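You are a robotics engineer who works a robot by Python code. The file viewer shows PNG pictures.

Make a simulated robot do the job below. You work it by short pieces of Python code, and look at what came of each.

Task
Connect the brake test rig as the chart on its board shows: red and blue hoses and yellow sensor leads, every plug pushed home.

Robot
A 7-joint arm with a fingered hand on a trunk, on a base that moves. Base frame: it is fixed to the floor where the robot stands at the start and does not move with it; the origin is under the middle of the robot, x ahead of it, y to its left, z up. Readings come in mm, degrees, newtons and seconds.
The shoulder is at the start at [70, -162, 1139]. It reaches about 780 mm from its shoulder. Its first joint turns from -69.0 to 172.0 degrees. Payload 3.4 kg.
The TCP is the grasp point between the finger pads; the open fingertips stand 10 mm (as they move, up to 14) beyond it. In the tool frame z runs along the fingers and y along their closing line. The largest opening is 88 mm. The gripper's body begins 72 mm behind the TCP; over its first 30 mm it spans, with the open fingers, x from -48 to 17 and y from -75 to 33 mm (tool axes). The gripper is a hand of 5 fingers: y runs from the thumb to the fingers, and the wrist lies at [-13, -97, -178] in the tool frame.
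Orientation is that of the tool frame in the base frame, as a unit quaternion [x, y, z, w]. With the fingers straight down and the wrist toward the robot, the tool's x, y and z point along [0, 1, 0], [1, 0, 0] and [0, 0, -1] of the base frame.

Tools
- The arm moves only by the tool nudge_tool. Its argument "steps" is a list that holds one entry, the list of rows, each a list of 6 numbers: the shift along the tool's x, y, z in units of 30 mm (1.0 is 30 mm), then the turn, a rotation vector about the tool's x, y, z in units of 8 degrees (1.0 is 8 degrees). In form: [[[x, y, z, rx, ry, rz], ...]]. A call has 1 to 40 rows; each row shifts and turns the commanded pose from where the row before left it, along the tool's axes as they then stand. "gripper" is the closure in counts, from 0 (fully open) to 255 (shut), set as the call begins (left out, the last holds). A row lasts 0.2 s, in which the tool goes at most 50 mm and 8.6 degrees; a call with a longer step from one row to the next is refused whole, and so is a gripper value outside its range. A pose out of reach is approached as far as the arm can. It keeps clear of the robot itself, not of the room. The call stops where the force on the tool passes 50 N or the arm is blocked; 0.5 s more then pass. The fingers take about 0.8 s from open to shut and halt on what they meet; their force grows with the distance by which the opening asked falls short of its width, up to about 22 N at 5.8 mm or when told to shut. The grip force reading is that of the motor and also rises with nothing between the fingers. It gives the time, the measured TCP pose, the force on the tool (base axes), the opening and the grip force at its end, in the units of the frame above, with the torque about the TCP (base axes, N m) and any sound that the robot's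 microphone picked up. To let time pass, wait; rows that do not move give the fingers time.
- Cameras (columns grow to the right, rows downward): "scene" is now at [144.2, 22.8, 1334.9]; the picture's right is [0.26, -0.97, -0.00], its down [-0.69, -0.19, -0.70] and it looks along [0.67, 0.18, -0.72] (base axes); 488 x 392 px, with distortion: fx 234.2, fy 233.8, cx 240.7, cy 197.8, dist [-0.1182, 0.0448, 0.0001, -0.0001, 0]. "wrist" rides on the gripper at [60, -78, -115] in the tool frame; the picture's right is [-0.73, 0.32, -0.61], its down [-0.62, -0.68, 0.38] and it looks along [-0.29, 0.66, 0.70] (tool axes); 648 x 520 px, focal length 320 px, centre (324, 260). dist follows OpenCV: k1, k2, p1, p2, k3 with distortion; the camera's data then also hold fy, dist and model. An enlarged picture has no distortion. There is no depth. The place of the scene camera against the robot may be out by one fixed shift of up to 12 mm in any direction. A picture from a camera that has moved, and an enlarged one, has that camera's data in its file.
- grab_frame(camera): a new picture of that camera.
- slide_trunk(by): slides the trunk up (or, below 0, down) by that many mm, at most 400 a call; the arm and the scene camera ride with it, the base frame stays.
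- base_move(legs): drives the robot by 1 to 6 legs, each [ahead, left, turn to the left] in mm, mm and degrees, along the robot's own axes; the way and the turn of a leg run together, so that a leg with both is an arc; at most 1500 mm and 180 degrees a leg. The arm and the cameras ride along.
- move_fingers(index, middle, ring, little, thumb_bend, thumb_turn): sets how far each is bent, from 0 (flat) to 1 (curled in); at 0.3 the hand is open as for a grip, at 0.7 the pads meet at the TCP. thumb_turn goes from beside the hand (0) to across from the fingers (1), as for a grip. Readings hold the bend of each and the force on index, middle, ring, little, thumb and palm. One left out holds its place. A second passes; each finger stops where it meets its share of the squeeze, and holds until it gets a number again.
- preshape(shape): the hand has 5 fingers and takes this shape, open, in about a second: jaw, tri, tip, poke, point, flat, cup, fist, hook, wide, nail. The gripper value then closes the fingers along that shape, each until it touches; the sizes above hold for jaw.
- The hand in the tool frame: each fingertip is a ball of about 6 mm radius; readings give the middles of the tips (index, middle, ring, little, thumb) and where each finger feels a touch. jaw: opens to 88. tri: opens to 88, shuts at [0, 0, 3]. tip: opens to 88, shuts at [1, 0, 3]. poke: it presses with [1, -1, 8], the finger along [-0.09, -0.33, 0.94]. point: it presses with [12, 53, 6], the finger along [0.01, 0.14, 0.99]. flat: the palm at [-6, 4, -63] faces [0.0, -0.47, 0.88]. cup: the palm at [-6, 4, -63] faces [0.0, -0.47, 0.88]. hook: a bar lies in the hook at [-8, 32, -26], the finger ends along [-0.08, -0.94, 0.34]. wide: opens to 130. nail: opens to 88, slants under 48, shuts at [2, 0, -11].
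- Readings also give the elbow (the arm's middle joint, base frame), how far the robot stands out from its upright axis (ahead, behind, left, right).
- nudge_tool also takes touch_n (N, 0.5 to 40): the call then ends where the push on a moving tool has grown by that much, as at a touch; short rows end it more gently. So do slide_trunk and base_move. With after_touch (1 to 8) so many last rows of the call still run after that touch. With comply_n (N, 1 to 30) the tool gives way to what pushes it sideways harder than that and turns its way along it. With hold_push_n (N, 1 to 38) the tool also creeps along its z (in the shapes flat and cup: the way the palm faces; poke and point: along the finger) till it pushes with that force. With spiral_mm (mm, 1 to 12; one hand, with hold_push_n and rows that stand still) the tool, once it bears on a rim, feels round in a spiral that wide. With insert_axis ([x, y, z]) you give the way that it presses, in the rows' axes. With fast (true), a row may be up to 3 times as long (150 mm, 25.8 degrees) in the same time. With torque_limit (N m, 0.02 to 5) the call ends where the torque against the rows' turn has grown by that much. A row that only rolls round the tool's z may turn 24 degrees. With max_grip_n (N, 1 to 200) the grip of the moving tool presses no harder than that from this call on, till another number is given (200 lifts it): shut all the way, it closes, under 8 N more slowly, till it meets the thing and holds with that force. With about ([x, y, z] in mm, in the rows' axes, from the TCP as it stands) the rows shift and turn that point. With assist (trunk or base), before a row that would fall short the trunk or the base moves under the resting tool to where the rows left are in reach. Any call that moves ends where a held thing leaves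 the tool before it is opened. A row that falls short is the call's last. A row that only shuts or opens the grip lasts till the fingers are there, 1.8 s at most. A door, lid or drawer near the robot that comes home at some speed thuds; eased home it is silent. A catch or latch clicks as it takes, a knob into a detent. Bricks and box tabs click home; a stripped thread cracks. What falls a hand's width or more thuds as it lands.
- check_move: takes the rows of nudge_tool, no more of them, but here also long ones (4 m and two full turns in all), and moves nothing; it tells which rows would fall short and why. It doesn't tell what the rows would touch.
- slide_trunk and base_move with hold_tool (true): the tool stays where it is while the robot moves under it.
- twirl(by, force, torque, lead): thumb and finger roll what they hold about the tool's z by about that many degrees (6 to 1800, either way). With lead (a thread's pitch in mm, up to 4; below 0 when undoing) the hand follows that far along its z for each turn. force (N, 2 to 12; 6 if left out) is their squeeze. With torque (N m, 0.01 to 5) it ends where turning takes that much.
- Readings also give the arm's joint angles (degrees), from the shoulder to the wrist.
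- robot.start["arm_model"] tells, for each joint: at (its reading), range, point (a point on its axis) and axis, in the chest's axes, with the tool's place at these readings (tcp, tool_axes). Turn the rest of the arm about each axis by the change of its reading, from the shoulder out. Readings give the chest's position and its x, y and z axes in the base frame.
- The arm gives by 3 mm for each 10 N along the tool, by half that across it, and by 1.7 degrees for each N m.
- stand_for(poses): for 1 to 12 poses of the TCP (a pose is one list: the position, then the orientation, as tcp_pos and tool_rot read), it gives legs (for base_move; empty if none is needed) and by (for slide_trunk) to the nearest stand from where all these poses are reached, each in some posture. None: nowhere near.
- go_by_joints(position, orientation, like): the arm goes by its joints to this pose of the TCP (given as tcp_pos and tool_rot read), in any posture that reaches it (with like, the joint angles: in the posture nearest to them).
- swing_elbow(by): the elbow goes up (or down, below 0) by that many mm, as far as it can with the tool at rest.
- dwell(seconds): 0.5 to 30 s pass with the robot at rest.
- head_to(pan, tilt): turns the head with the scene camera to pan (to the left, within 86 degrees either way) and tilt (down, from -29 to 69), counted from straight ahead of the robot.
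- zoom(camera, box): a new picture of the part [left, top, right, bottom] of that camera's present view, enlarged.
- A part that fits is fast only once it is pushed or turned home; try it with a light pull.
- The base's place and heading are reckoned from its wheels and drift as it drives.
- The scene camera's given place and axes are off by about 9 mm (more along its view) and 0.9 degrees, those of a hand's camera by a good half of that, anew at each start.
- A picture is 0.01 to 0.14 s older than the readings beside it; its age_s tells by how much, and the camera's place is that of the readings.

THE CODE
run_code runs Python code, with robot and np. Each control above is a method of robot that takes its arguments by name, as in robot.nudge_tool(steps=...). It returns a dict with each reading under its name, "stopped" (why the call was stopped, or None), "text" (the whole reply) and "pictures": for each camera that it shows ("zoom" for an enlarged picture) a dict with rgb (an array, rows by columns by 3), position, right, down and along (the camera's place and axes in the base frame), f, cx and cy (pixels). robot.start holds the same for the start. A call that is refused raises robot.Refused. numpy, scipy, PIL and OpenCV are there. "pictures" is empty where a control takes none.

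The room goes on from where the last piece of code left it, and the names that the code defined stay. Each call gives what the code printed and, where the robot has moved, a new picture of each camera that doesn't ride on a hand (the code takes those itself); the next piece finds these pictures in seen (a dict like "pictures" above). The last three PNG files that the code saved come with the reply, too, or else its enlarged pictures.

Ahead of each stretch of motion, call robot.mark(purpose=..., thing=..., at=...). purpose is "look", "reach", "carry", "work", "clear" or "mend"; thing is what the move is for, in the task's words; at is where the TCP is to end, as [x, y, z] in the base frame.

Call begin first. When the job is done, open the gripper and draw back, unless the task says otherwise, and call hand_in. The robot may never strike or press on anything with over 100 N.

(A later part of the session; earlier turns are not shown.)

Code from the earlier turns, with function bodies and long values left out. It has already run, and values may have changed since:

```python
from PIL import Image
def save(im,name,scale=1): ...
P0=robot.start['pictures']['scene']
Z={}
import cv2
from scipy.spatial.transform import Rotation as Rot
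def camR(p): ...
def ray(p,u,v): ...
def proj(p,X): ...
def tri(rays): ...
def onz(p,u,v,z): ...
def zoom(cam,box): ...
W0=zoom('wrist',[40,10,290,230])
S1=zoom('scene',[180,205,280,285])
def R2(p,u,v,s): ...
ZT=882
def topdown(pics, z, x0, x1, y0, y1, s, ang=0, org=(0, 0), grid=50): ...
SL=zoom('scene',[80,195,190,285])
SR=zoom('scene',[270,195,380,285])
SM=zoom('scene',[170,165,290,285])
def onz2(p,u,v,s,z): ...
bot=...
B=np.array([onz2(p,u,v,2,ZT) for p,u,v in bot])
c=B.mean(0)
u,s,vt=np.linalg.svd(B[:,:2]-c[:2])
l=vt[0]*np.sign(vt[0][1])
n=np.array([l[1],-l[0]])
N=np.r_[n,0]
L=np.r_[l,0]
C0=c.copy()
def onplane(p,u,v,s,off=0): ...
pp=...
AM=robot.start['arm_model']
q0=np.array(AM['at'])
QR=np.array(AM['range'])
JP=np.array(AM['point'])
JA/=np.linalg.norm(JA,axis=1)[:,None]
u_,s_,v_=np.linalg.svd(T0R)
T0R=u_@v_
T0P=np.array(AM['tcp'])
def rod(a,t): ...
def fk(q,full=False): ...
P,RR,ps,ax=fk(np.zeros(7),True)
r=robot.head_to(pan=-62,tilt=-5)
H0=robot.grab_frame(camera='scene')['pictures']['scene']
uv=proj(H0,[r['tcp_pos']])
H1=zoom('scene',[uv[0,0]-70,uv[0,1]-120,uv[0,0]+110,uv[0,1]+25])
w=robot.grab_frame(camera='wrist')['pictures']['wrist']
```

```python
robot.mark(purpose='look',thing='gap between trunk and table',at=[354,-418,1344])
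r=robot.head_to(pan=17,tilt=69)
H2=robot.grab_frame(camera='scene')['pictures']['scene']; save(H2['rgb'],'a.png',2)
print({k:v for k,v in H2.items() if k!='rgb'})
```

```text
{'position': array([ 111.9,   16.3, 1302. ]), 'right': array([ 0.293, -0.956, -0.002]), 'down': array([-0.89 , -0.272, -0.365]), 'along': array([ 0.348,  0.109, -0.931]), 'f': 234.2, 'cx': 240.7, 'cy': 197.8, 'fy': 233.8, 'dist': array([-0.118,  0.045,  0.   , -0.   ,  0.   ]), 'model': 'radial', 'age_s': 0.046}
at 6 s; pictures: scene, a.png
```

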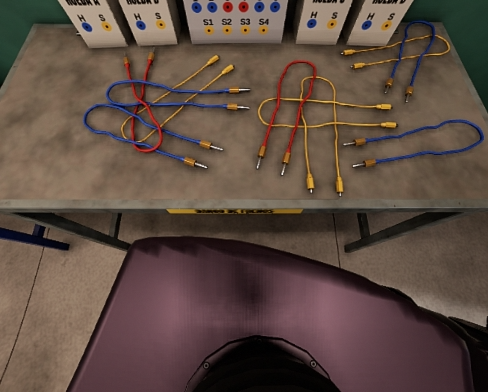

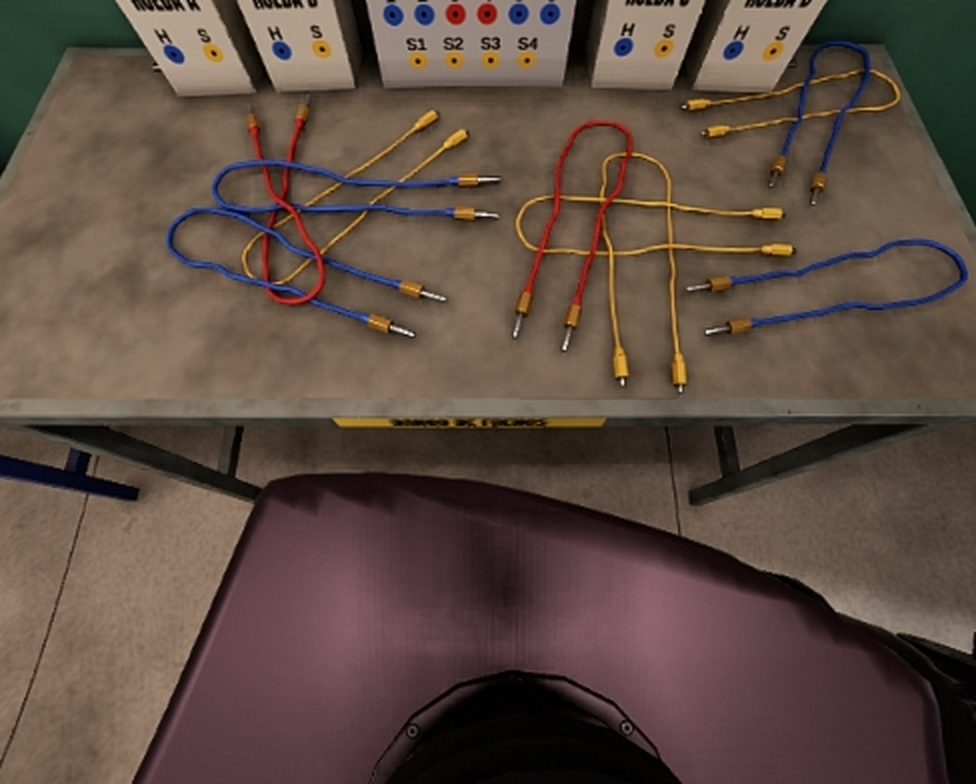

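```python
import time
ANG=np.degrees(np.arctan2(N[1],N[0])); UP=np.array([0,0,1.])
RIGR=np.c_[N,L,UP]
def rig2b(p): return C0+np.asarray(p,float)@RIGR.T
def b2rig(X): return (np.asarray(X,float)-C0)@RIGR
ZZ={}
for i,b in enumerate([[80,40,200,140],[170,40,290,140],[140,110,260,200],[240,110,360,205],[320,10,440,110],[330,90,488,190],[245,50,365,150]]):
    ZZ[i]=zoom('scene',b)
topdown([H2]+list(ZZ.values()),ZT+6,-540,60,-660,420,1.4,ang=ANG,org=C0[:2]).save('a.png')
print(b2rig([-1.3,-4.9,882]))
# analytic IK
SH=np.array([70.19,-159.2,0.3]); P0z,R0z=fk(np.zeros(7)); WT=np.array([-12.62,-96.96,-177.88])
E0=np.array([28.45,0,-309.05]); F0=np.array([-28.55,0,-261.05])
def Ry(t): 
    c,s=np.cos(t),np.sin(t); return np.array([[c,0,s],[0,1,0],[-s,0,c]])
def Rz(t):
    c,s=np.cos(t),np.sin(t); return np.array([[c,-s,0],[s,c,0],[0,0,1]])
def Rx(t):
    c,s=np.cos(t),np.sin(t); return np.array([[1,0,0],[0,c,-s],[0,s,c]])
_q4=np.radians(np.linspace(12,144,400)); _d=np.array([np.linalg.norm(E0+Ry(-t)@F0) for t in _q4])
def wrap(a): return (a+180)%360-180
def ik_all(P,R,nsw=72):
    W=P+R@WT; v=W-SH; d=np.linalg.norm(v)
    if d>_d[0] or d<_d[-1]: return np.zeros((0,7)),np.zeros((0,3))
    q4=np.interp(-d,-_d,_q4); w0=E0+Ry(-q4)@F0; a=w0/np.linalg.norm(w0); b=v/d
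    ax=np.cross(a,b); Ra=Rot.from_rotvec(ax/np.linalg.norm(ax)*np.arccos(np.clip(a@b,-1,1))).as_matrix()
    Rs=Rot.from_rotvec(np.linspace(-np.pi,np.pi,nsw,endpoint=False)[:,None]*b).as_matrix()@Ra
    e=-np.degrees(Rot.from_matrix(Rs).as_euler('YXZ'))
    Rw=np.transpose(Rs@Ry(-q4),(0,2,1))@(R@R0z.T)
    w=-np.degrees(Rot.from_matrix(Rw).as_euler('ZYZ'))
    El=SH+Rs@E0; out=[]
    for e2 in (e,np.c_[wrap(e[:,0]+180),wrap(180-e[:,1]),wrap(e[:,2]+180)]):
        for w2 in (w,np.c_[wrap(w[:,0]+180),-w[:,1],wrap(w[:,2]+180)]):
            out.append(np.c_[e2,np.full(nsw,np.degrees(q4)),w2])
    Q=np.vstack(out); El=np.vstack([El]*4)
    return Q,El
def margin(Q): return np.minimum(Q-QR[:,0],QR[:,1]-Q).min(-1)
qt=np.array([30,40,-20,70,30,-40,50.]);Q,El=ik_all(*fk(qt),nsw=360);print(Q[np.argmin(np.abs(Q-qt).sum(1))])
```

```text
[-777.22     6.421    0.   ]
[ 29.98   39.963 -19.804  69.994  30.06  -39.98   49.691]
at 6 s; pictures: a.png
```

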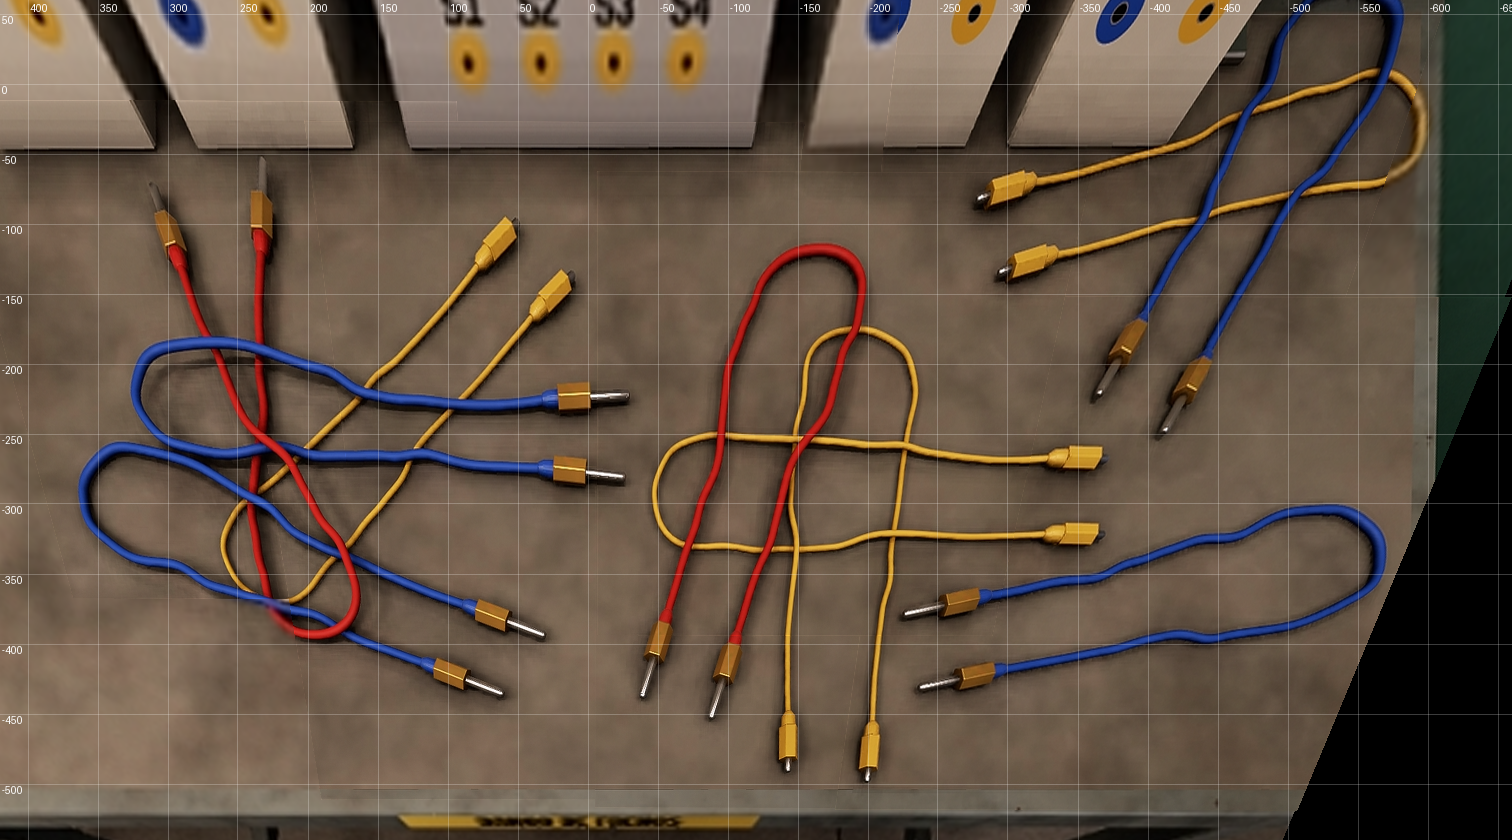

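```python
from scipy import ndimage as ndi
from scipy.optimize import least_squares
PORT={'AH':(408,58),'AS':(352,58),'BH':(258,58),'BS':(202,58),'CH':(-202,58),'CS':(-258,58),'DH':(-352,58),'DS':(-408,58),
'1':(100,98),'2':(60,98),'3':(20,98),'4':(-20,98),'5':(-60,98),'6':(-100,98),'S1':(75,38),'S2':(25,38),'S3':(-25,38),'S4':(-75,38),'P':(30,211),'S':(-30,211)}
PCOL={k:('y' if (k.endswith('S') and len(k)==2) or (k[0]=='S' and len(k)==2) else 'r' if k in('3','4','P','S') else 'b') for k in PORT}
def masks(rgb):
    hsv=cv2.cvtColor(cv2.GaussianBlur(rgb,(3,3),0),cv2.COLOR_RGB2HSV).astype(int);h,s,v=hsv[...,0],hsv[...,1],hsv[...,2]
    return {'b':(h>100)&(h<128)&(s>120)&(v>50),'r':((h<6)|(h>172))&(s>160)&(v>70),'y':(h>13)&(h<28)&(s>150)&(v>90)}
def holes(p):
    out=[];rgb=p['rgb'].astype(float);mx=rgb.max(2)
    for c,m in masks(p['rgb']).items():
        fill=ndi.binary_fill_holes(m);lab,n=ndi.label(fill&~m)
        for i,sl in enumerate(ndi.find_objects(lab)):
            b=lab==i+1;A=b.sum()
            if A<5 or A>6000: continue
            ring=ndi.binary_dilation(b,iterations=max(2,int(np.sqrt(A)/2.5)))&~b
            if m[ring].mean()<0.85 or mx[b].min()>0.6*np.median(mx[ring]): continue
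            reg=ndi.binary_dilation(b,iterations=1); ref=np.median(mx[ring]); lo=np.percentile(mx[b],10)
            w=np.clip((ref*0.75+lo*.25-mx)/(0.5*(ref-lo)),0,1)*reg
            if w.sum()<2: continue
            yy,xx=np.nonzero(w); ww=w[yy,xx]
            out.append((c,(xx*ww).sum()/ww.sum(),(yy*ww).sum()/ww.sum(),A))
    return out
ZT69=[zoom('scene',b) for b in ([70,0,180,88],[180,0,290,88],[295,0,405,88])]
Wt=[zoom('wrist',b) for b in ([0,0,130,104],[110,60,240,164])]
for nm,p in [('SL',SL),('SR',SR),('S1',S1),('Z0',Z[0]),('Z1',Z[1]),('Z3',Z[3]),('a',ZT69[0]),('b',ZT69[1]),('c',ZT69[2]),('W0',W0),('Wt0',Wt[0]),('Wt1',Wt[1])]:
    print(nm,[(c,round(u,1),round(v,1),A) for c,u,v,A in holes(p)])
```

```text
SL [('b', np.float64(307.5), np.float64(295.1), np.int64(93)), ('b', np.float64(105.5), np.float64(300.4), np.int64(99)), ('y', np.float64(382.4), np.float64(293.0), np.int64(49)), ('y', np.float64(181.2), np.float64(298.3), np.int64(50))]
SR [('b', np.float64(296.6), np.float64(276.6), np.int64(94)), ('b', np.float64(101.2), np.float64(281.9), np.int64(90)), ('y', np.float64(369.1), np.float64(274.8), np.int64(48)), ('y', np.float64(174.4), np.float64(280.0), np.int64(48))]
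S1 [('b', np.float64(398.0), np.float64(229.3), np.int64(134)), ('b', np.float64(335.7), np.float64(231.0), np.int64(130)), ('b', np.float64(147.4), np.float64(235.8), np.int64(138)), ('b', np.float64(84.3), np.float64(237.3), np.int64(140)), ('r', np.float64(286.9), np.float64(71.2), np.int64(161)), ('r', np.float64(187.1), np.float64(73.3), np.int64(160)), ('r', np.float64(273.1), np.float64(232.6), np.int64(132)), ('r', np.float64(210.4), np.float64(234.1), np.int64(128)), ('y', np.float64(357.9), np.float64(307.9), np.int64(85)), ('y', np.float64(282.1), np.float64(310.0), np.int64(86)), ('y', np.float64(205.9), np.float64(312.0), np.int64(86)), ('y', np.float64(129.5), np.float64(314.1), np.int64(83))]
Z0 [('y', np.float64(455.8), np.float64(6.4), np.int64(17)), ('y', np.float64(415.8), np.float64(7.3), np.int64(17)), ('y', np.float64(375.7), np.float64(8.2), np.int64(15))]
Z1 [('b', np.float64(85.0), np.float64(16.6), np.int64(30)), ('b', np.float64(51.0), np.float64(17.3), np.int64(22)), ('b', np.float64(286.9), np.float64(41.0), np.int64(19)), ('b', np.float64(165.9), np.float64(43.7), np.int64(22)), ('r', np.float64(17.1), np.float64(18.1), np.int64(21)), ('y', np.float64(332.0), np.float64(40.0), np.int64(16)), ('y', np.float64(211.1), np.float64(42.7), np.int64(17)), ('y', np.float64(62.0), np.float64(59.9), np.int64(16)), ('y', np.float64(22.1), np.float64(60.8), np.int64(17))]
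Z3 [('b', np.float64(108.9), np.float64(39.6), np.int64(12)), ('y', np.float64(149.0), np.float64(38.7), np.int64(13)), ('y', np.float64(41.3), np.float64(41.2), np.int64(12))]
a [('b', np.float64(307.5), np.float64(113.7), np.int64(170)), ('b', np.float64(77.5), np.float64(114.8), np.int64(166)), ('y', np.float64(393.4), np.float64(113.2), np.int64(121)), ('y', np.float64(163.3), np.float64(114.4), np.int64(113))]
b [('b', np.float64(412.4), np.float64(32.7), np.int64(212)), ('b', np.float64(346.0), np.float64(33.2), np.int64(210)), ('b', np.float64(80.9), np.float64(34.5), np.int64(212)), ('b', np.float64(147.1), np.float64(34.2), np.int64(207)), ('r', np.float64(279.6), np.float64(33.5), np.int64(207)), ('r', np.float64(213.4), np.float64(33.8), np.int64(204)), ('y', np.float64(361.7), np.float64(138.8), np.int64(111)), ('y', np.float64(136.1), np.float64(139.8), np.int64(110)), ('y', np.float64(211.3), np.float64(139.5), np.int64(113)), ('y', np.float64(286.5), np.float64(139.1), np.int64(110))]
c [('b', np.float64(314.1), np.float64(109.4), np.int64(171)), ('b', np.float64(82.7), np.float64(110.6), np.int64(170)), ('y', np.float64(400.7), np.float64(109.0), np.int64(103)), ('y', np.float64(169.1), np.float64(110.1), np.int64(120))]
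W0 [('b', np.float64(128.7), np.float64(87.8), np.int64(128)), ('b', np.float64(330.4), np.float64(213.5), np.int64(83)), ('y', np.float64(209.5), np.float64(138.1), np.int64(32)), ('y', np.float64(394.9), np.float64(253.8), np.int64(19))]
Wt0 [('b', np.float64(411.1), np.float64(235.6), np.int64(572)), ('y', np.float64(581.6), np.float64(341.7), np.int64(330))]
Wt1 [('b', np.float64(288.4), np.float64(202.5), np.int64(414)), ('y', np.float64(33.3), np.float64(43.4), np.int64(335)), ('y', np.float64(424.4), np.float64(287.4), np.int64(223))]
at 6 s; pictures: 039_zoom.png, 040_zoom.png, 041_zoom.png
```

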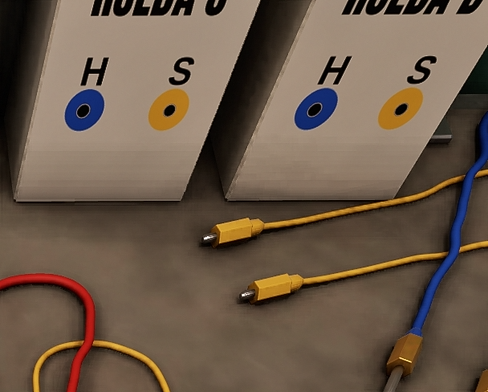

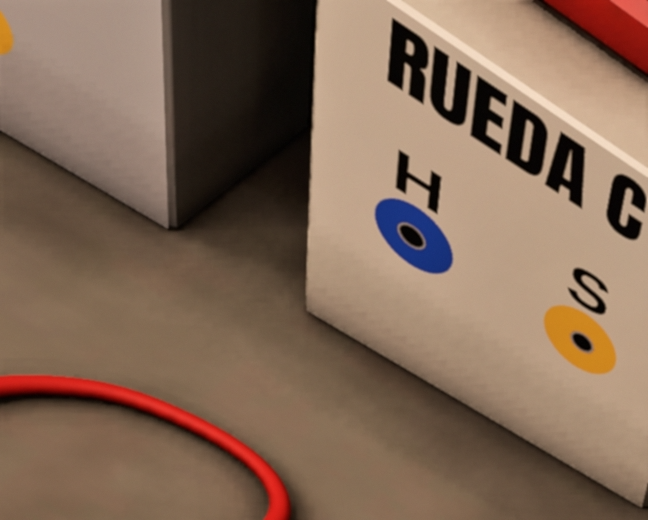

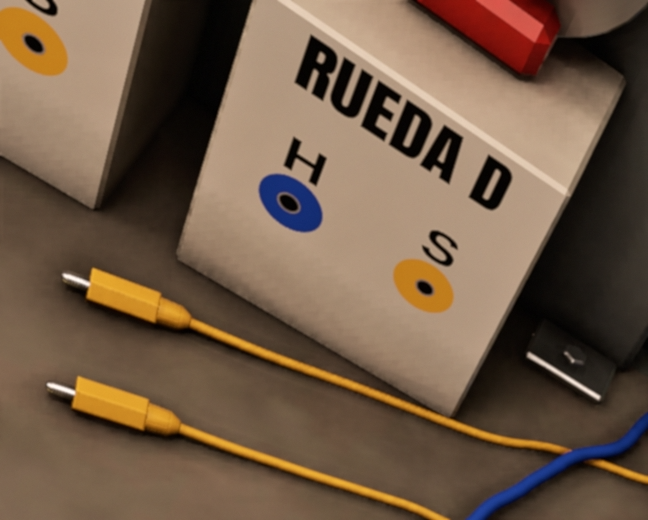

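```python
def nomport(k): return rig2b([0,PORT[k][0],PORT[k][1]])
def assoc(p,pos=None,tol=None):
    hs=holes(p); names=list(PORT); X=np.array([(pos or nomport)(k) for k in names]); uv=proj(p,X); dist=np.linalg.norm(X-p['position'],axis=1)
    best=[]
    cands=[np.zeros(2)]+[np.array(h[1:3])-uv[i] for h in hs for i,k in enumerate(names) if PCOL[k]==h[0] and np.linalg.norm(np.array(h[1:3])-uv[i])<p['f']/dist[i]*(tol or 45)]
    bs=-1e9
    for off in cands:
        m=[];sc=-np.linalg.norm(off)*1e-4
        for h in hs:
            d=np.linalg.norm(uv+off-h[1:3],axis=1)*dist/p['f']+np.array([0 if PCOL[k]==h[0] else 999 for k in names]); i=d.argmin()
            if d[i]<10: m.append((names[i],h[1],h[2])); sc+=1
        if sc>bs: bs,best=sc,m
    return best
OBS=[]
for cam,p in [('s',SL),('s',SR),('s',S1),('s',Z[0]),('s',Z[1]),('s',ZT69[0]),('s',ZT69[1]),('s',ZT69[2]),('w',Wt[0]),('w',Wt[1])]:
    m=assoc(p); print([a[0] for a in m]); OBS.append((cam,{k:v for k,v in p.items() if k!='rgb'},m))
def corr(p,e,shift=np.zeros(3)):
    R=camR(p); q=dict(p); R2_=Rot.from_rotvec(np.radians(e[3:6])).as_matrix().T@R
    q['position']=np.array(p['position'])+R.T@e[:3]+shift; q['right'],q['down'],q['along']=R2_
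    q['f']=p['f']*(1+e[6]); 
    if 'fy' in p: q['fy']=p['fy']*(1+e[6])
    return q
names=list(PORT)
handpts=[]
Rh=Rot.from_quat([0.707,0.707,0,-0.001]).as_matrix(); Ph=np.array([354.9,-418.2,1343.6])
handpts=[(Ph+Rh@np.array([0.1,49.4,2.2]),(322/2,587/2)),(Ph+Rh@np.array([-0.6,-50.4,0.2]),(559/2,615/2))]
print(proj(H1,[h[0] for h in handpts])*2)
def unpack(x): return x[:4],x[4],x[5:12],x[12:15],x[15:22],x[22:].reshape(-1,2)
def res(x):
    rp,sc,es,sh,ew,dp=unpack(x); R=Rz(np.radians(rp[3])); r=[]
    for cam,p,m in OBS:
        q=corr(p,es,sh) if cam=='s' else corr(p,ew)
        X=np.array([rp[:3]+R@(np.r_[0,np.array(PORT[k])+dp[names.index(k)]]*(1+sc)) for k,_,_ in m])
        r+=list(((proj(q,X)-np.array([a[1:] for a in m]))/p['f']/0.0005).ravel())
    r+=list(((proj(corr(H1,es,sh),[h[0] for h in handpts])-np.array([h[1] for h in handpts]))/H1['f']/0.003).ravel())
    r+=list(es/[6,6,12,.6,.6,.6,.01])+list(sh/6)+list(ew/[3,3,6,.35,.35,.35,.005])+list(dp.ravel()/1.0)+[sc/0.1]
    return np.array(r)
x0=np.r_[C0,ANG,0,np.zeros(17+40)]
s=least_squares(res,x0); cov=np.sqrt(np.diag(np.linalg.inv(s.jac.T@s.jac)))
for a,b in zip(unpack(s.x)[:5],unpack(cov)[:5]): print(a,b)
print(s.cost,len(s.fun)); print(unpack(s.x)[5].T)
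```

```text
['BH', 'AH', 'BS', 'AS']
['DH', 'CH', 'DS', 'CS']
['6', '5', '2', '1', 'S', 'P', '4', '3', 'S4', 'S3', 'S2', 'S1']
['S3', 'S2', 'S1']
['6', '5', 'DH', 'CH', '4', 'DS', 'CS', 'S4', 'S3']
['BH', 'AH', 'BS', 'AS']
['6', '5', '1', '2', '4', '3', 'S4', 'S1', 'S2', 'S3']
['DH', 'CH', 'DS', 'CS']
['CH', 'CS']
['DH', 'CS', 'DS']
[[273.405 627.642]
 [523.059 654.691]]
[726.064 224.881 878.26   16.724] [10.529  7.971 10.023  0.084]
0.012186577519819632 0.018704810927374416
[ -4.815   2.121 -25.475  -0.285  -0.033   0.325   0.003] [3.653 1.011 2.503 0.279 0.029 0.013 0.003]
[ 1.822  3.992 -0.992] [4.144 4.68  2.838]
[-0.45  -1.549  5.833  0.104  0.135  0.038  0.001] [2.855 2.659 3.76  0.248 0.311 0.165 0.005]
8.34208046248051 172
[[-0.096 -0.086 -0.054 -0.038  0.026  0.025 -0.011 -0.086  0.055  0.032  0.003  0.033  0.019 -0.018 -0.026  0.008  0.064  0.064  0.096 -0.012]
 [-0.039 -0.021 -0.06  -0.     0.018  0.051  0.052  0.058 -0.191 -0.217 -0.167 -0.146 -0.148 -0.102  0.052  0.03   0.097  0.046  0.354  0.333]]
at 6 s; pictures: none, as the robot has not moved
```

```python
def res1(x): return np.r_[res(x),x[4]/0.004]
s=least_squares(res1,s.x); rp,sc,ES,SHF,EW,dp=unpack(s.x); print(rp,sc,ES,SHF,EW,s.cost)
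def setrig(rp):
    global C0,ANG,N,L,RIGR,ZT
    C0=np.array(rp[:3]);ANG=rp[3];RIGR=Rz(np.radians(ANG));N=RIGR[:,0];L=RIGR[:,1];ZT=C0[2]
setrig(rp)
def cs(p): return corr(p,ES,SHF)
def cw(p): return corr(p,EW)
for p,u,v in bot: 
    o,d=R2(cs(p),u,v,2); X=o+d*((C0-o)@N)/(d@N); print(b2rig(X).round(1),end=' ')
topdown([cs(p) for p in [H2]+list(ZZ.values())],ZT+6,-540,60,-660,420,1.4,ang=ANG,org=C0[:2]).save('a.png')
print(b2rig([-1.3,-4.9,882]))
```

```text
[720.08  220.391 884.42   16.729] 0.0005375914094154492 [ -4.121   2.414 -26.406  -0.283  -0.032   0.325   0.002] [ 3.392  2.692 -0.802] [-1.282 -1.916  5.983  0.141  0.031  0.007  0.001] 8.545917957758771
[ -0.  437.9  -0.1] [ -0.  320.7   0.1] [  0.  288.2   0.3] [  0.  170.9   0. ] [ -0.  128.6  -0.3] [   0.  -129.    -0.6] [   0.  -171.1   -0.2] [   0.  -288.7   -0.9] [   0.  -322.4   -1.1] [   0.  -439.3   -1.3] [-755.698   -8.115   -2.42 ]
at 6 s; pictures: a.png
```

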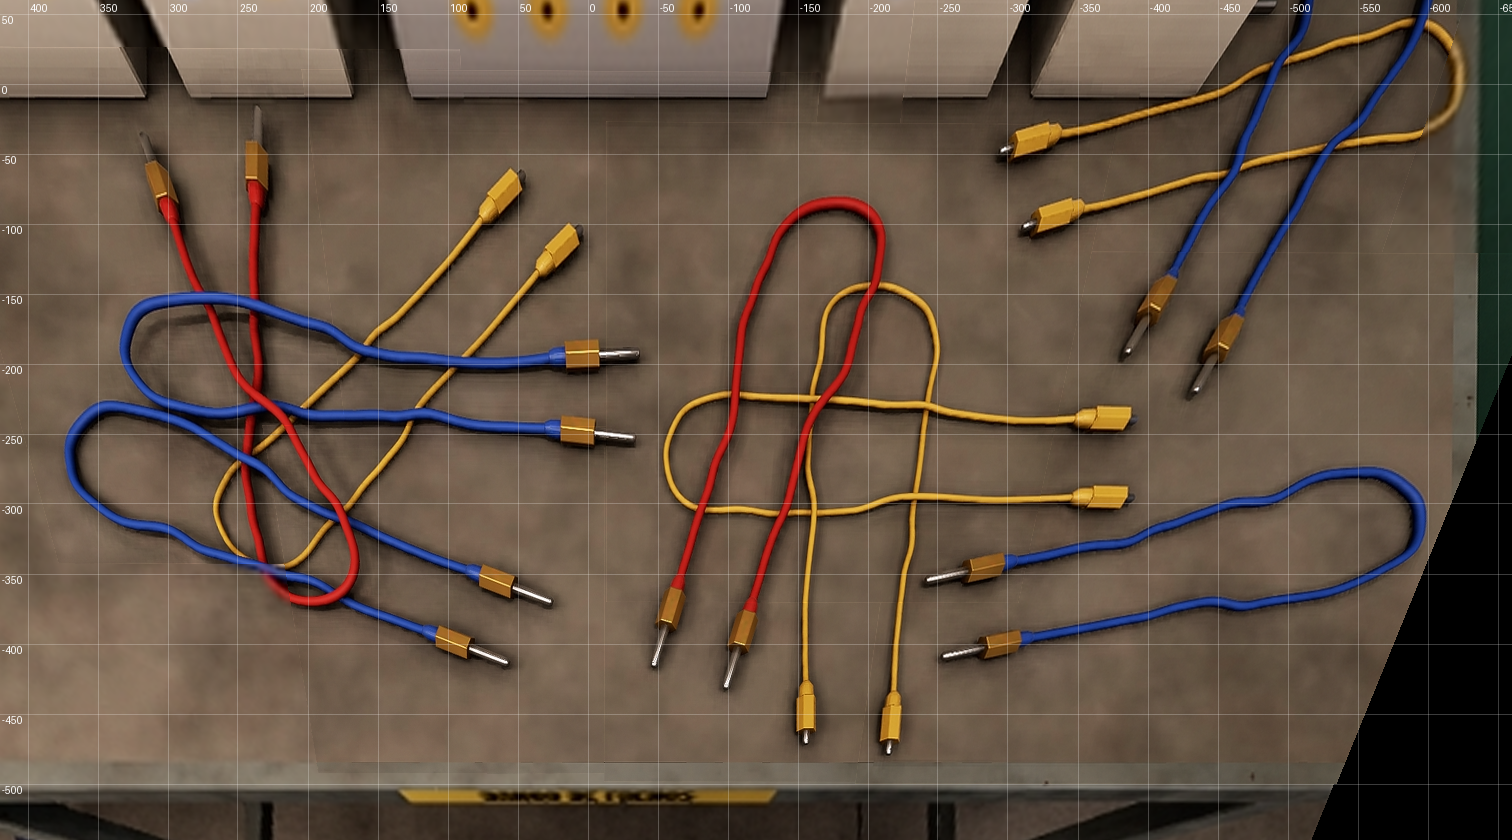

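```python
PL={'R1a':(-70,306,19),'R1b':(-56,236,0),'Y1a':(-76,59,-42),'Y1b':(-115,19,-43),'B1a':(-193,4,-90),'B1b':(-247,8,-99),'B2a':(-355,66,-111),'B2b':(-399,97,-111),
'R2a':(-374,-59,164),'R2b':(-390,-110,164),'Y2a':(-449,-156,179),'Y2b':(-456,-216,176),'Y3a':(-239,-375,-90),'Y3b':(-295,-373,-91),'B3a':(-345,-285,102),'B3b':(-400,-296,102),
'Y4a':(-41,-316,108),'Y4b':(-95,-331,108),'B4a':(-152,-407,150),'B4b':(-181,-455,150)}
def gripR(hd,g,th,roll=0):
    h=np.array([np.cos(np.radians(hd)),np.sin(np.radians(hd)),0]);d=-UP;t=np.radians(th)
    z=np.sin(t)*h+np.cos(t)*d;x=g*(np.cos(t)*h-np.sin(t)*d)
    return rod(h,np.radians(roll))@np.c_[x,np.cross(z,x),z]
def boxd(P):  # distance to chest/head (chest frame)
    lo=np.array([-120,-90,-900]);hi=np.array([140,90,65]); d=np.linalg.norm(np.maximum(np.maximum(lo-P,P-hi),0),axis=-1)
    return np.minimum(d,np.linalg.norm(P-np.array([70,0,210]),axis=-1)-110)
def score(stand,P,R,nsw=48,ret=False):
    # stand: a,l,heading,chest height above table; P,R in rig frame
    Rb=Rz(np.radians(stand[2])); Pc=Rb.T@(P-np.array([stand[0],stand[1],stand[3]])); Rc=Rb.T@R
    Q,El=ik_all(Pc,Rc,nsw)
    if len(Q)==0: return (-99,None) if ret else -99
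    W=Pc+Rc@WT
    m=np.minimum(margin(Q),(El[:,2]+stand[3]-90)/3)
    m=np.minimum(m,(Q[:,3]-15)); m=np.minimum(m,(np.minimum(boxd(El),boxd((El+W)/2))-60)/2); m=np.minimum(m,(boxd(W)-60)/2)
    i=m.argmax()
    return (m[i],Q[i]) if ret else m[i]
def pickscore(st,k,g): return score(st,np.array([PL[k][0],PL[k][1],7.]),gripR(PL[k][2],g,38))
def portscore(st,k,g,rolls=(0,)): return max(score(st,np.array([-12,PORT[k][0],PORT[k][1]]),gripR(0,g,38,r)) for r in rolls)
for st in [(-675,-50,0,255),(-675,-50,0,400),(-675,150,0,300),(-675,-50,30,300),(-675,150,30,300),(-675,150,30,420)]:
    print(st)
    for g in (1,-1):
        print(g,' '.join(f'{k}:{pickscore(st,k,g):.0f}' for k in PL))
        print(g,' '.join(f'{k}:{portscore(st,k,g):.0f}' for k in PORT))
```

```text
(-675, -50, 0, 255)
1 R1a:-99 R1b:-99 Y1a:-99 Y1b:-99 B1a:-99 B1b:-99 B2a:-13 B2b:-9 R2a:25 R2b:21 Y2a:15 Y2b:17 Y3a:4 Y3b:2 B3a:17 B3b:12 Y4a:-99 Y4b:27 B4a:-99 B4b:-99
1 AH:-99 AS:-99 BH:-99 BS:-99 CH:7 CS:9 DH:12 DS:16 1:-99 2:-99 3:-99 4:2 5:3 6:4 S1:-99 S2:-99 S3:2 S4:4 P:-99 S:-1
-1 R1a:-99 R1b:-99 Y1a:21 Y1b:21 B1a:1 B1b:-5 B2a:-15 B2b:-20 R2a:-0 R2b:3 Y2a:5 Y2b:2 Y3a:9 Y3b:2 B3a:4 B3b:10 Y4a:-99 Y4b:-99 B4a:-99 B4b:-99
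-1 AH:-99 AS:-99 BH:-99 BS:-99 CH:44 CS:40 DH:27 DS:-99 1:24 2:31 3:38 4:44 5:45 6:46 S1:28 S2:36 S3:43 S4:46 P:34 S:40
(-675, -50, 0, 400)
1 R1a:-99 R1b:-99 Y1a:-99 Y1b:-99 B1a:-99 B1b:-99 B2a:-99 B2b:-99 R2a:40 R2b:39 Y2a:32 Y2b:28 Y3a:10 Y3b:4 B3a:37 B3b:32 Y4a:-99 Y4b:-99 B4a:-99 B4b:-99
1 AH:-99 AS:-99 BH:-99 BS:-99 CH:10 CS:14 DH:21 DS:25 1:-99 2:-99 3:-99 4:-99 5:7 6:7 S1:-99 S2:-99 S3:-99 S4:-99 P:-99 S:1
-1 R1a:-99 R1b:-99 Y1a:19 Y1b:22 B1a:0 B1b:-5 B2a:-17 B2b:-21 R2a:1 R2b:4 Y2a:3 Y2b:2 Y3a:8 Y3b:7 B3a:6 B3b:9 Y4a:-99 Y4b:-99 B4a:-99 B4b:-99
-1 AH:-99 AS:-99 BH:-99 BS:-99 CH:37 CS:29 DH:-99 DS:-99 1:18 2:26 3:33 4:40 5:45 6:48 S1:9 S2:25 S3:33 S4:36 P:36 S:45
(-675, 150, 0, 300)
1 R1a:-3 R1b:-6 Y1a:-99 Y1b:-7 B1a:-15 B1b:-8 B2a:2 B2b:8 R2a:20 R2b:13 Y2a:11 Y2b:10 Y3a:10 Y3b:23 B3a:26 B3b:24 Y4a:-99 Y4b:-99 B4a:-99 B4b:-99
1 AH:-99 AS:-99 BH:-99 BS:-99 CH:17 CS:23 DH:33 DS:3 1:6 2:5 3:6 4:8 5:9 6:9 S1:6 S2:7 S3:8 S4:10 P:5 S:7
-1 R1a:28 R1b:38 Y1a:31 Y1b:28 B1a:2 B1b:-1 B2a:1 B2b:-3 R2a:-4 R2b:-2 Y2a:2 Y2b:8 Y3a:33 Y3b:32 B3a:-13 B3b:-3 Y4a:-99 Y4b:-99 B4a:-99 B4b:-99
-1 AH:-99 AS:8 BH:30 BS:39 CH:-99 CS:-99 DH:-99 DS:-99 1:49 2:46 3:45 4:43 5:40 6:35 S1:50 S2:49 S3:46 S4:40 P:39 S:35
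(-675, -50, 30, 300)
1 R1a:-99 R1b:-99 Y1a:-99 Y1b:-1 B1a:-16 B1b:-9 B2a:8 B2b:12 R2a:15 R2b:14 Y2a:10 Y2b:15 Y3a:24 Y3b:25 B3a:24 B3b:22 Y4a:20 Y4b:28 B4a:-99 B4b:-99
1 AH:-99 AS:-99 BH:-99 BS:-99 CH:13 CS:19 DH:28 DS:36 1:-2 2:-2 3:-1 4:-0 5:2 6:5 S1:-0 S2:0 S3:3 S4:3 P:-3 S:-0
-1 R1a:34 R1b:45 Y1a:15 Y1b:8 B1a:-3 B1b:-2 B2a:2 B2b:-3 R2a:5 R2b:3 Y2a:2 Y2b:0 Y3a:9 Y3b:-1 B3a:19 B3b:26 Y4a:-99 Y4b:-99 B4a:-99 B4b:-99
-1 AH:-99 AS:-99 BH:39 BS:49 CH:53 CS:45 DH:33 DS:17 1:47 2:47 3:47 4:49 5:47 6:48 S1:51 S2:52 S3:52 S4:52 P:38 S:39
(-675, 150, 30, 300)
1 R1a:3 R1b:-1 Y1a:7 Y1b:7 B1a:7 B1b:9 B2a:4 B2b:10 R2a:30 R2b:22 Y2a:21 Y2b:11 Y3a:23 Y3b:30 B3a:12 B3b:9 Y4a:-99 Y4b:-99 B4a:-99 B4b:-99
1 AH:-99 AS:-99 BH:0 BS:1 CH:35 CS:42 DH:44 DS:29 1:5 2:8 3:11 4:14 5:18 6:23 S1:7 S2:11 S3:16 S4:20 P:9 S:16
-1 R1a:49 R1b:45 Y1a:25 Y1b:19 B1a:2 B1b:-3 B2a:-6 B2b:-1 R2a:16 R2b:19 Y2a:6 Y2b:13 Y3a:32 Y3b:31 B3a:-9 B3b:0 Y4a:-99 Y4b:-99 B4a:-99 B4b:-99
-1 AH:49 AS:47 BH:49 BS:52 CH:18 CS:-99 DH:-99 DS:-99 1:48 2:50 3:44 4:47 5:47 6:42 S1:54 S2:56 S3:53 S4:44 P:42 S:39
(-675, 150, 30, 420)
1 R1a:7 R1b:6 Y1a:14 Y1b:10 B1a:5 B1b:9 B2a:12 B2b:16 R2a:32 R2b:7 Y2a:-0 Y2b:12 Y3a:9 Y3b:23 B3a:5 B3b:2 Y4a:-99 Y4b:-99 B4a:-99 B4b:-99
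1 AH:-99 AS:-99 BH:6 BS:8 CH:34 CS:42 DH:26 DS:-99 1:10 2:11 3:14 4:16 5:19 6:23 S1:14 S2:18 S3:20 S4:23 P:10 S:15
-1 R1a:55 R1b:63 Y1a:33 Y1b:33 B1a:5 B1b:-2 B2a:-7 B2b:-6 R2a:15 R2b:18 Y2a:16 Y2b:23 Y3a:33 Y3b:30 B3a:-99 B3b:-4 Y4a:-99 Y4b:-99 B4a:-99 B4b:-99
-1 AH:34 AS:47 BH:60 BS:62 CH:-99 CS:-99 DH:-99 DS:-99 1:59 2:61 3:60 4:56 5:51 6:44 S1:60 S2:56 S3:50 S4:41 P:48 S:48
at 6 s; pictures: none, as the robot has not moved
```

```python
for nm,(u,v) in {'Lleg':(111,366),'Rleg':(361,359),'blue':(33,370)}.items(): print(nm,b2rig(onz(cs(P0),u,v,0)))
import itertools
STANDS=[(a,l,h,z) for a in (-675,-740) for l in range(-375,451,75) for h in (-15,0,15,30,45,60) for z in (255,340,420,500)]
t=time.time()
PS={(k,g):np.array([pickscore(st,k,g) for st in STANDS]) for k in PL for g in (1,-1)}
QS={(k,g):np.array([portscore(st,k,g,rolls=(0,-25*g*-1,)) for st in STANDS]) for k in PORT for g in (1,-1)}
print(time.time()-t)
print(gripR(0,1,38,25)@WT, gripR(0,1,38,0)@WT)
Image.fromarray(P0['rgb'][300:392]).resize((1464,276),Image.LANCZOS).save('a.png')
```

```text
Lleg [-457.004  628.351 -884.42 ]
Rleg [-465.678 -615.227 -884.42 ]
blue [-463.257 1008.551 -884.42 ]
35.7700936794281
[-119.459   31.92   160.974] [-119.459   96.96   132.402]
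at 6 s; pictures: a.png
```

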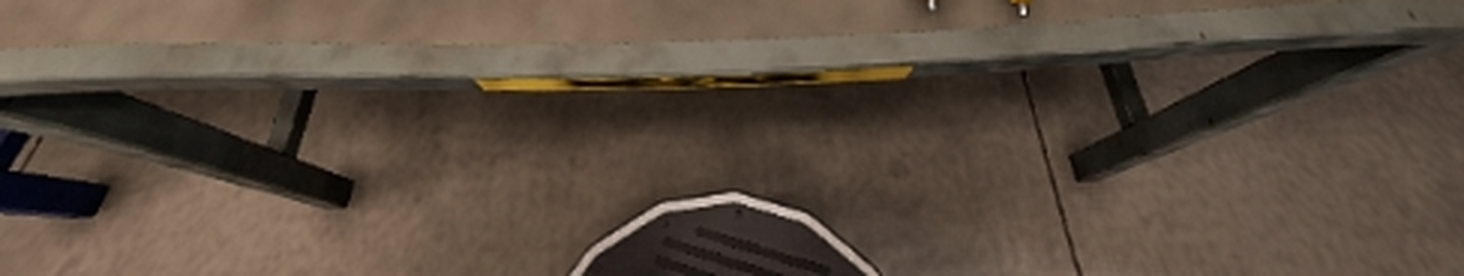

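```python
SA=np.array(STANDS)
for k in PL:
    print(k,' | '.join(f'g{g}: {PS[k,g].max():.0f} {STANDS[PS[k,g].argmax()]} n>15:{(PS[k,g]>15).sum()}' for g in (1,-1)))
def pair(k,p): return np.maximum(*[np.minimum(PS[k,g],QS[p,g]) for g in (1,-1)])
LEADS=[('Y1','AS','S3'),('Y1','BS','S1'),('Y4','DS','S2'),('Y4','BS','S1'),('Y3','CS','S4'),('Y3','DS','S2'),('Y2','BS','S1'),('Y2','CS','S4'),('B1','AH','2'),('B1','BH','5'),('B2','AH','2'),('B2','BH','5'),('B3','CH','1'),('B4','DH','6'),('R1','P','4'),('R2','S','3')]
for ld,p1,p2 in LEADS:
    for (e,p) in (('a',p1),('b',p2),('a',p2),('b',p1)):
        sc_=pair(ld+e,p); i=sc_.argmax(); g=1 if min(PS[ld+e,1][i],QS[p,1][i])==sc_[i] else -1
        print(f'{ld+e}->{p}: {sc_[i]:.0f} g{g} {STANDS[i]}',end=' ; ')
    print()
```

```text
R1a g1: 40 (-740, 450, 60, 500) n>15:95 | g-1: 64 (-740, 150, 60, 340) n>15:215
R1b g1: 40 (-740, 375, 60, 500) n>15:99 | g-1: 63 (-675, 150, 30, 420) n>15:261
Y1a g1: 38 (-675, 450, 30, 420) n>15:103 | g-1: 64 (-675, 450, 15, 340) n>15:365
Y1b g1: 47 (-675, 450, 60, 340) n>15:132 | g-1: 63 (-740, 300, 30, 420) n>15:381
B1a g1: 27 (-675, 300, 60, 255) n>15:26 | g-1: 46 (-675, 450, 30, 500) n>15:163
B1b g1: 29 (-675, 300, 60, 255) n>15:31 | g-1: 43 (-740, 450, 45, 500) n>15:110
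B2a g1: 37 (-675, 375, 60, 340) n>15:89 | g-1: 27 (-740, 450, 45, 500) n>15:29
B2b g1: 42 (-675, 450, 60, 340) n>15:110 | g-1: 21 (-740, 450, 15, 500) n>15:11
R2a g1: 62 (-675, -375, 60, 500) n>15:322 | g-1: 42 (-675, 375, 45, 255) n>15:174
R2b g1: 60 (-675, -375, 45, 500) n>15:299 | g-1: 45 (-675, 300, 60, 340) n>15:190
Y2a g1: 57 (-740, -375, 60, 500) n>15:276 | g-1: 49 (-740, 225, 60, 500) n>15:184
Y2b g1: 52 (-675, -375, 30, 500) n>15:248 | g-1: 49 (-740, 150, 60, 500) n>15:204
Y3a g1: 37 (-675, 0, 60, 255) n>15:81 | g-1: 53 (-675, 225, 15, 420) n>15:228
Y3b g1: 43 (-675, 75, 60, 255) n>15:136 | g-1: 55 (-675, 300, 0, 340) n>15:212
B3a g1: 60 (-740, -75, 15, 500) n>15:231 | g-1: 44 (-675, -375, 60, 500) n>15:127
B3b g1: 58 (-740, -75, 0, 500) n>15:180 | g-1: 46 (-675, -225, 60, 500) n>15:164
Y4a g1: 56 (-675, -375, 60, 420) n>15:88 | g-1: -99 (-675, -375, -15, 255) n>15:0
Y4b g1: 64 (-675, -375, 30, 420) n>15:148 | g-1: -18 (-675, -375, 60, 255) n>15:0
B4a g1: 32 (-675, -375, 45, 340) n>15:28 | g-1: -2 (-675, -300, 60, 340) n>15:0
B4b g1: 32 (-675, -375, 30, 340) n>15:32 | g-1: 6 (-675, -300, 60, 340) n>15:0
Y1a->AS: 61 g-1 (-675, 375, 30, 420) ; Y1b->S3: 46 g-1 (-675, 150, 30, 500) ; Y1a->S3: 49 g-1 (-675, 150, 45, 500) ; Y1b->AS: 55 g-1 (-675, 450, 15, 340) ; 
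Y1a->BS: 55 g-1 (-675, 375, 30, 420) ; Y1b->S1: 50 g-1 (-675, 300, 15, 420) ; Y1a->S1: 52 g-1 (-675, 300, 30, 420) ; Y1b->BS: 55 g-1 (-675, 300, 30, 500) ; 
Y4a->DS: 42 g1 (-740, -300, 60, 255) ; Y4b->S2: 27 g1 (-740, -225, 60, 340) ; Y4a->S2: 26 g1 (-740, -225, 60, 255) ; Y4b->DS: 40 g1 (-740, -300, 60, 420) ; 
Y4a->BS: 20 g1 (-675, -150, 60, 340) ; Y4b->S1: 26 g1 (-740, -150, 60, 255) ; Y4a->S1: 23 g1 (-675, -225, 60, 420) ; Y4b->BS: 19 g1 (-675, -150, 60, 255) ; 
Y3a->CS: 38 g-1 (-675, 0, 30, 500) ; Y3b->S4: 43 g-1 (-675, 225, 15, 340) ; Y3a->S4: 44 g-1 (-675, 225, 15, 340) ; Y3b->CS: 43 g1 (-675, 75, 60, 255) ; 
Y3a->DS: 37 g1 (-675, 0, 60, 255) ; Y3b->S2: 44 g-1 (-675, 225, 0, 340) ; Y3a->S2: 51 g-1 (-675, 225, 15, 420) ; Y3b->DS: 43 g1 (-675, 75, 60, 255) ; 
Y2a->BS: 47 g-1 (-675, 300, 45, 500) ; Y2b->S1: 47 g-1 (-675, 225, 45, 420) ; Y2a->S1: 44 g-1 (-675, 225, 60, 500) ; Y2b->BS: 48 g-1 (-675, 225, 45, 420) ; 
Y2a->CS: 41 g1 (-740, -225, 60, 500) ; Y2b->S4: 42 g-1 (-675, 75, 60, 500) ; Y2a->S4: 38 g1 (-740, -75, 60, 500) ; Y2b->CS: 41 g1 (-740, -225, 60, 500) ; 
B1a->AH: 46 g-1 (-675, 450, 30, 500) ; B1b->2: 32 g-1 (-675, 375, 30, 500) ; B1a->2: 38 g-1 (-675, 375, 30, 500) ; B1b->AH: 41 g-1 (-740, 450, 60, 500) ; 
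B1a->BH: 46 g-1 (-675, 450, 30, 500) ; B1b->5: 29 g1 (-675, 300, 60, 255) ; B1a->5: 27 g1 (-675, 300, 60, 255) ; B1b->BH: 40 g-1 (-675, 450, 30, 500) ; 
B2a->AH: 35 g1 (-675, 450, 60, 340) ; B2b->2: 42 g1 (-675, 450, 60, 340) ; B2a->2: 37 g1 (-675, 375, 60, 340) ; B2b->AH: 35 g1 (-675, 450, 60, 340) ; 
B2a->BH: 36 g1 (-675, 450, 60, 255) ; B2b->5: 37 g1 (-675, 300, 60, 500) ; B2a->5: 37 g1 (-675, 375, 60, 340) ; B2b->BH: 40 g1 (-675, 450, 60, 420) ; 
B3a->CH: 44 g-1 (-675, -375, 60, 500) ; B3b->1: 43 g-1 (-675, -225, 60, 500) ; B3a->1: 37 g-1 (-675, -225, 60, 500) ; B3b->CH: 46 g-1 (-675, -225, 60, 500) ; 
B4a->DH: 28 g1 (-675, -375, 60, 340) ; B4b->6: 18 g1 (-675, -375, 60, 420) ; B4a->6: 18 g1 (-675, -375, 60, 420) ; B4b->DH: 23 g1 (-675, -375, 60, 255) ; 
R1a->P: 49 g-1 (-675, 225, 30, 420) ; R1b->4: 58 g-1 (-675, 75, 30, 420) ; R1a->4: 55 g-1 (-675, 150, 30, 420) ; R1b->P: 50 g-1 (-675, 75, 45, 500) ; 
R2a->S: 36 g-1 (-675, 225, 60, 500) ; R2b->3: 43 g-1 (-675, 225, 60, 500) ; R2a->3: 40 g-1 (-675, 225, 60, 500) ; R2b->S: 36 g-1 (-675, 225, 60, 500) ;
at 6 s; pictures: none, as the robot has not moved
```

```python
def group(tr,n=5,mask=None):
    sc_=np.min([pair(k,p) for k,p in tr],0)
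    sc_=np.where(np.abs(SA[:,1])<=375,sc_,-99)
    if mask is not None: sc_=np.where(mask,sc_,-99)
    for i in np.argsort(-sc_)[:n]:
        print('  ',STANDS[i],round(sc_[i]),[(k,p,[int(min(PS[k,g][i],QS[p,g][i])) for g in (1,-1)]) for k,p in tr])
for tr in ([('Y1a','AS'),('Y1b','S3')],[('Y4a','S1'),('Y4b','BS')],[('Y2a','S4'),('Y2b','CS'),('Y3a','DS'),('Y3b','S2')],[('B4a','6'),('B4b','DH')],[('B3a','1'),('B3b','CH')],[('B1a','AH'),('B1b','2'),('B2a','5'),('B2b','BH')],[('R1a','P'),('R1b','4'),('R2a','3'),('R2b','S')]):
    print(tr); group(tr,4); print('  h45'); group(tr,2,SA[:,2]==45)
```

```text
[('Y1a', 'AS'), ('Y1b', 'S3')]
   (-675, 150, 45, 500) 42 [('Y1a', 'AS', [18, 43]), ('Y1b', 'S3', [23, 42])]
   (-675, 225, 15, 420) 42 [('Y1a', 'AS', [10, 41]), ('Y1b', 'S3', [6, 42])]
   (-740, 225, 45, 340) 41 [('Y1a', 'AS', [18, 46]), ('Y1b', 'S3', [30, 40])]
   (-675, 225, 30, 420) 41 [('Y1a', 'AS', [17, 43]), ('Y1b', 'S3', [15, 40])]
  h45
   (-675, 150, 45, 500) 42 [('Y1a', 'AS', [18, 43]), ('Y1b', 'S3', [23, 42])]
   (-740, 225, 45, 340) 41 [('Y1a', 'AS', [18, 46]), ('Y1b', 'S3', [30, 40])]
[('Y4a', 'S1'), ('Y4b', 'BS')]
   (-675, -150, 60, 255) 17 [('Y4a', 'S1', [17, -99]), ('Y4b', 'BS', [18, -99])]
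   (-675, -150, 60, 340) 16 [('Y4a', 'S1', [19, -99]), ('Y4b', 'BS', [15, -99])]
   (-675, -75, 60, 255) 12 [('Y4a', 'S1', [11, -99]), ('Y4b', 'BS', [16, -99])]
   (-675, -75, 45, 340) 10 [('Y4a', 'S1', [11, -99]), ('Y4b', 'BS', [9, -99])]
  h45
   (-675, -75, 45, 340) 10 [('Y4a', 'S1', [11, -99]), ('Y4b', 'BS', [9, -99])]
   (-675, -75, 45, 255) 7 [('Y4a', 'S1', [8, -99]), ('Y4b', 'BS', [7, -99])]
[('Y2a', 'S4'), ('Y2b', 'CS'), ('Y3a', 'DS'), ('Y3b', 'S2')]
   (-675, -75, 60, 500) 22 [('Y2a', 'S4', [29, 21]), ('Y2b', 'CS', [33, 27]), ('Y3a', 'DS', [22, -99]), ('Y3b', 'S2', [26, 12])]
   (-675, -150, 60, 500) 21 [('Y2a', 'S4', [26, 21]), ('Y2b', 'CS', [33, 22]), ('Y3a', 'DS', [18, 21]), ('Y3b', 'S2', [23, 15])]
   (-675, 0, 30, 420) 21 [('Y2a', 'S4', [21, 5]), ('Y2b', 'CS', [30, 6]), ('Y3a', 'DS', [20, 10]), ('Y3b', 'S2', [17, 26])]
   (-740, 0, 45, 255) 20 [('Y2a', 'S4', [23, 3]), ('Y2b', 'CS', [20, 4]), ('Y3a', 'DS', [20, -99]), ('Y3b', 'S2', [22, 14])]
  h45
   (-740, 0, 45, 255) 20 [('Y2a', 'S4', [23, 3]), ('Y2b', 'CS', [20, 4]), ('Y3a', 'DS', [20, -99]), ('Y3b', 'S2', [22, 14])]
   (-675, 75, 45, 340) 20 [('Y2a', 'S4', [31, 5]), ('Y2b', 'CS', [20, 10]), ('Y3a', 'DS', [22, -99]), ('Y3b', 'S2', [21, 18])]
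[('B4a', '6'), ('B4b', 'DH')]
   (-675, -375, 60, 420) 18 [('B4a', '6', [18, -8]), ('B4b', 'DH', [18, 0])]
   (-675, -375, 60, 340) 17 [('B4a', '6', [16, -3]), ('B4b', 'DH', [22, 4])]
   (-675, -375, 60, 255) 16 [('B4a', '6', [16, -6]), ('B4b', 'DH', [23, 2])]
   (-675, -300, 30, 420) 15 [('B4a', '6', [14, -99]), ('B4b', 'DH', [17, -7])]
  h45
   (-675, -375, 45, 420) 13 [('B4a', '6', [13, -15]), ('B4b', 'DH', [16, -2])]
   (-675, -300, 45, 420) 12 [('B4a', '6', [12, -11]), ('B4b', 'DH', [14, 0])]
[('B3a', '1'), ('B3b', 'CH')]
   (-675, -225, 60, 500) 37 [('B3a', '1', [-99, 36]), ('B3b', 'CH', [15, 46])]
   (-675, -225, 60, 420) 32 [('B3a', '1', [6, 34]), ('B3b', 'CH', [8, 31])]
   (-675, -150, 60, 420) 30 [('B3a', '1', [5, 31]), ('B3b', 'CH', [3, 30])]
   (-675, -150, 45, 500) 30 [('B3a', '1', [11, 29]), ('B3b', 'CH', [20, 38])]
  h45
   (-675, -150, 45, 500) 30 [('B3a', '1', [11, 29]), ('B3b', 'CH', [20, 38])]
   (-675, -225, 45, 420) 29 [('B3a', '1', [-99, 31]), ('B3b', 'CH', [16, 29])]
[('B1a', 'AH'), ('B1b', '2'), ('B2a', '5'), ('B2b', 'BH')]
   (-740, 300, 60, 340) 23 [('B1a', 'AH', [9, 30]), ('B1b', '2', [11, 23]), ('B2a', '5', [24, -99]), ('B2b', 'BH', [32, -99])]
   (-675, 375, 60, 340) 23 [('B1a', 'AH', [18, 23]), ('B1b', '2', [24, 19]), ('B2a', '5', [37, -99]), ('B2b', 'BH', [29, -99])]
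   (-740, 375, 60, 255) 23 [('B1a', 'AH', [8, 25]), ('B1b', '2', [12, 23]), ('B2a', '5', [26, -99]), ('B2b', 'BH', [32, -99])]
   (-740, 375, 45, 255) 22 [('B1a', 'AH', [7, 25]), ('B1b', '2', [11, 22]), ('B2a', '5', [23, -99]), ('B2b', 'BH', [27, -99])]
  h45
   (-740, 375, 45, 255) 22 [('B1a', 'AH', [7, 25]), ('B1b', '2', [11, 22]), ('B2a', '5', [23, -99]), ('B2b', 'BH', [27, -99])]
   (-675, 375, 45, 500) 21 [('B1a', 'AH', [-99, 36]), ('B1b', '2', [11, 30]), ('B2a', '5', [21, -99]), ('B2b', 'BH', [26, 10])]
[('R1a', 'P'), ('R1b', '4'), ('R2a', '3'), ('R2b', 'S')]
   (-675, 225, 60, 500) 33 [('R1a', 'P', [18, 32]), ('R1b', '4', [22, 44]), ('R2a', '3', [-99, 39]), ('R2b', 'S', [-99, 36])]
   (-675, 150, 60, 500) 32 [('R1a', 'P', [18, 36]), ('R1b', '4', [20, 50]), ('R2a', '3', [14, 32]), ('R2b', 'S', [3, 34])]
   (-675, 300, 45, 340) 29 [('R1a', 'P', [7, 30]), ('R1b', '4', [12, 36]), ('R2a', '3', [-5, 33]), ('R2b', 'S', [-17, 29])]
   (-675, 300, 30, 340) 29 [('R1a', 'P', [0, 36]), ('R1b', '4', [2, 46]), ('R2a', '3', [2, 29]), ('R2b', 'S', [-7, 29])]
  h45
   (-675, 300, 45, 340) 29 [('R1a', 'P', [7, 30]), ('R1b', '4', [12, 36]), ('R2a', '3', [-5, 33]), ('R2b', 'S', [-17, 29])]
   (-675, 225, 45, 340) 29 [('R1a', 'P', [3, 33]), ('R1b', '4', [8, 39]), ('R2a', '3', [12, 28]), ('R2b', 'S', [1, 30])]
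at 6 s; pictures: none, as the robot has not moved
```

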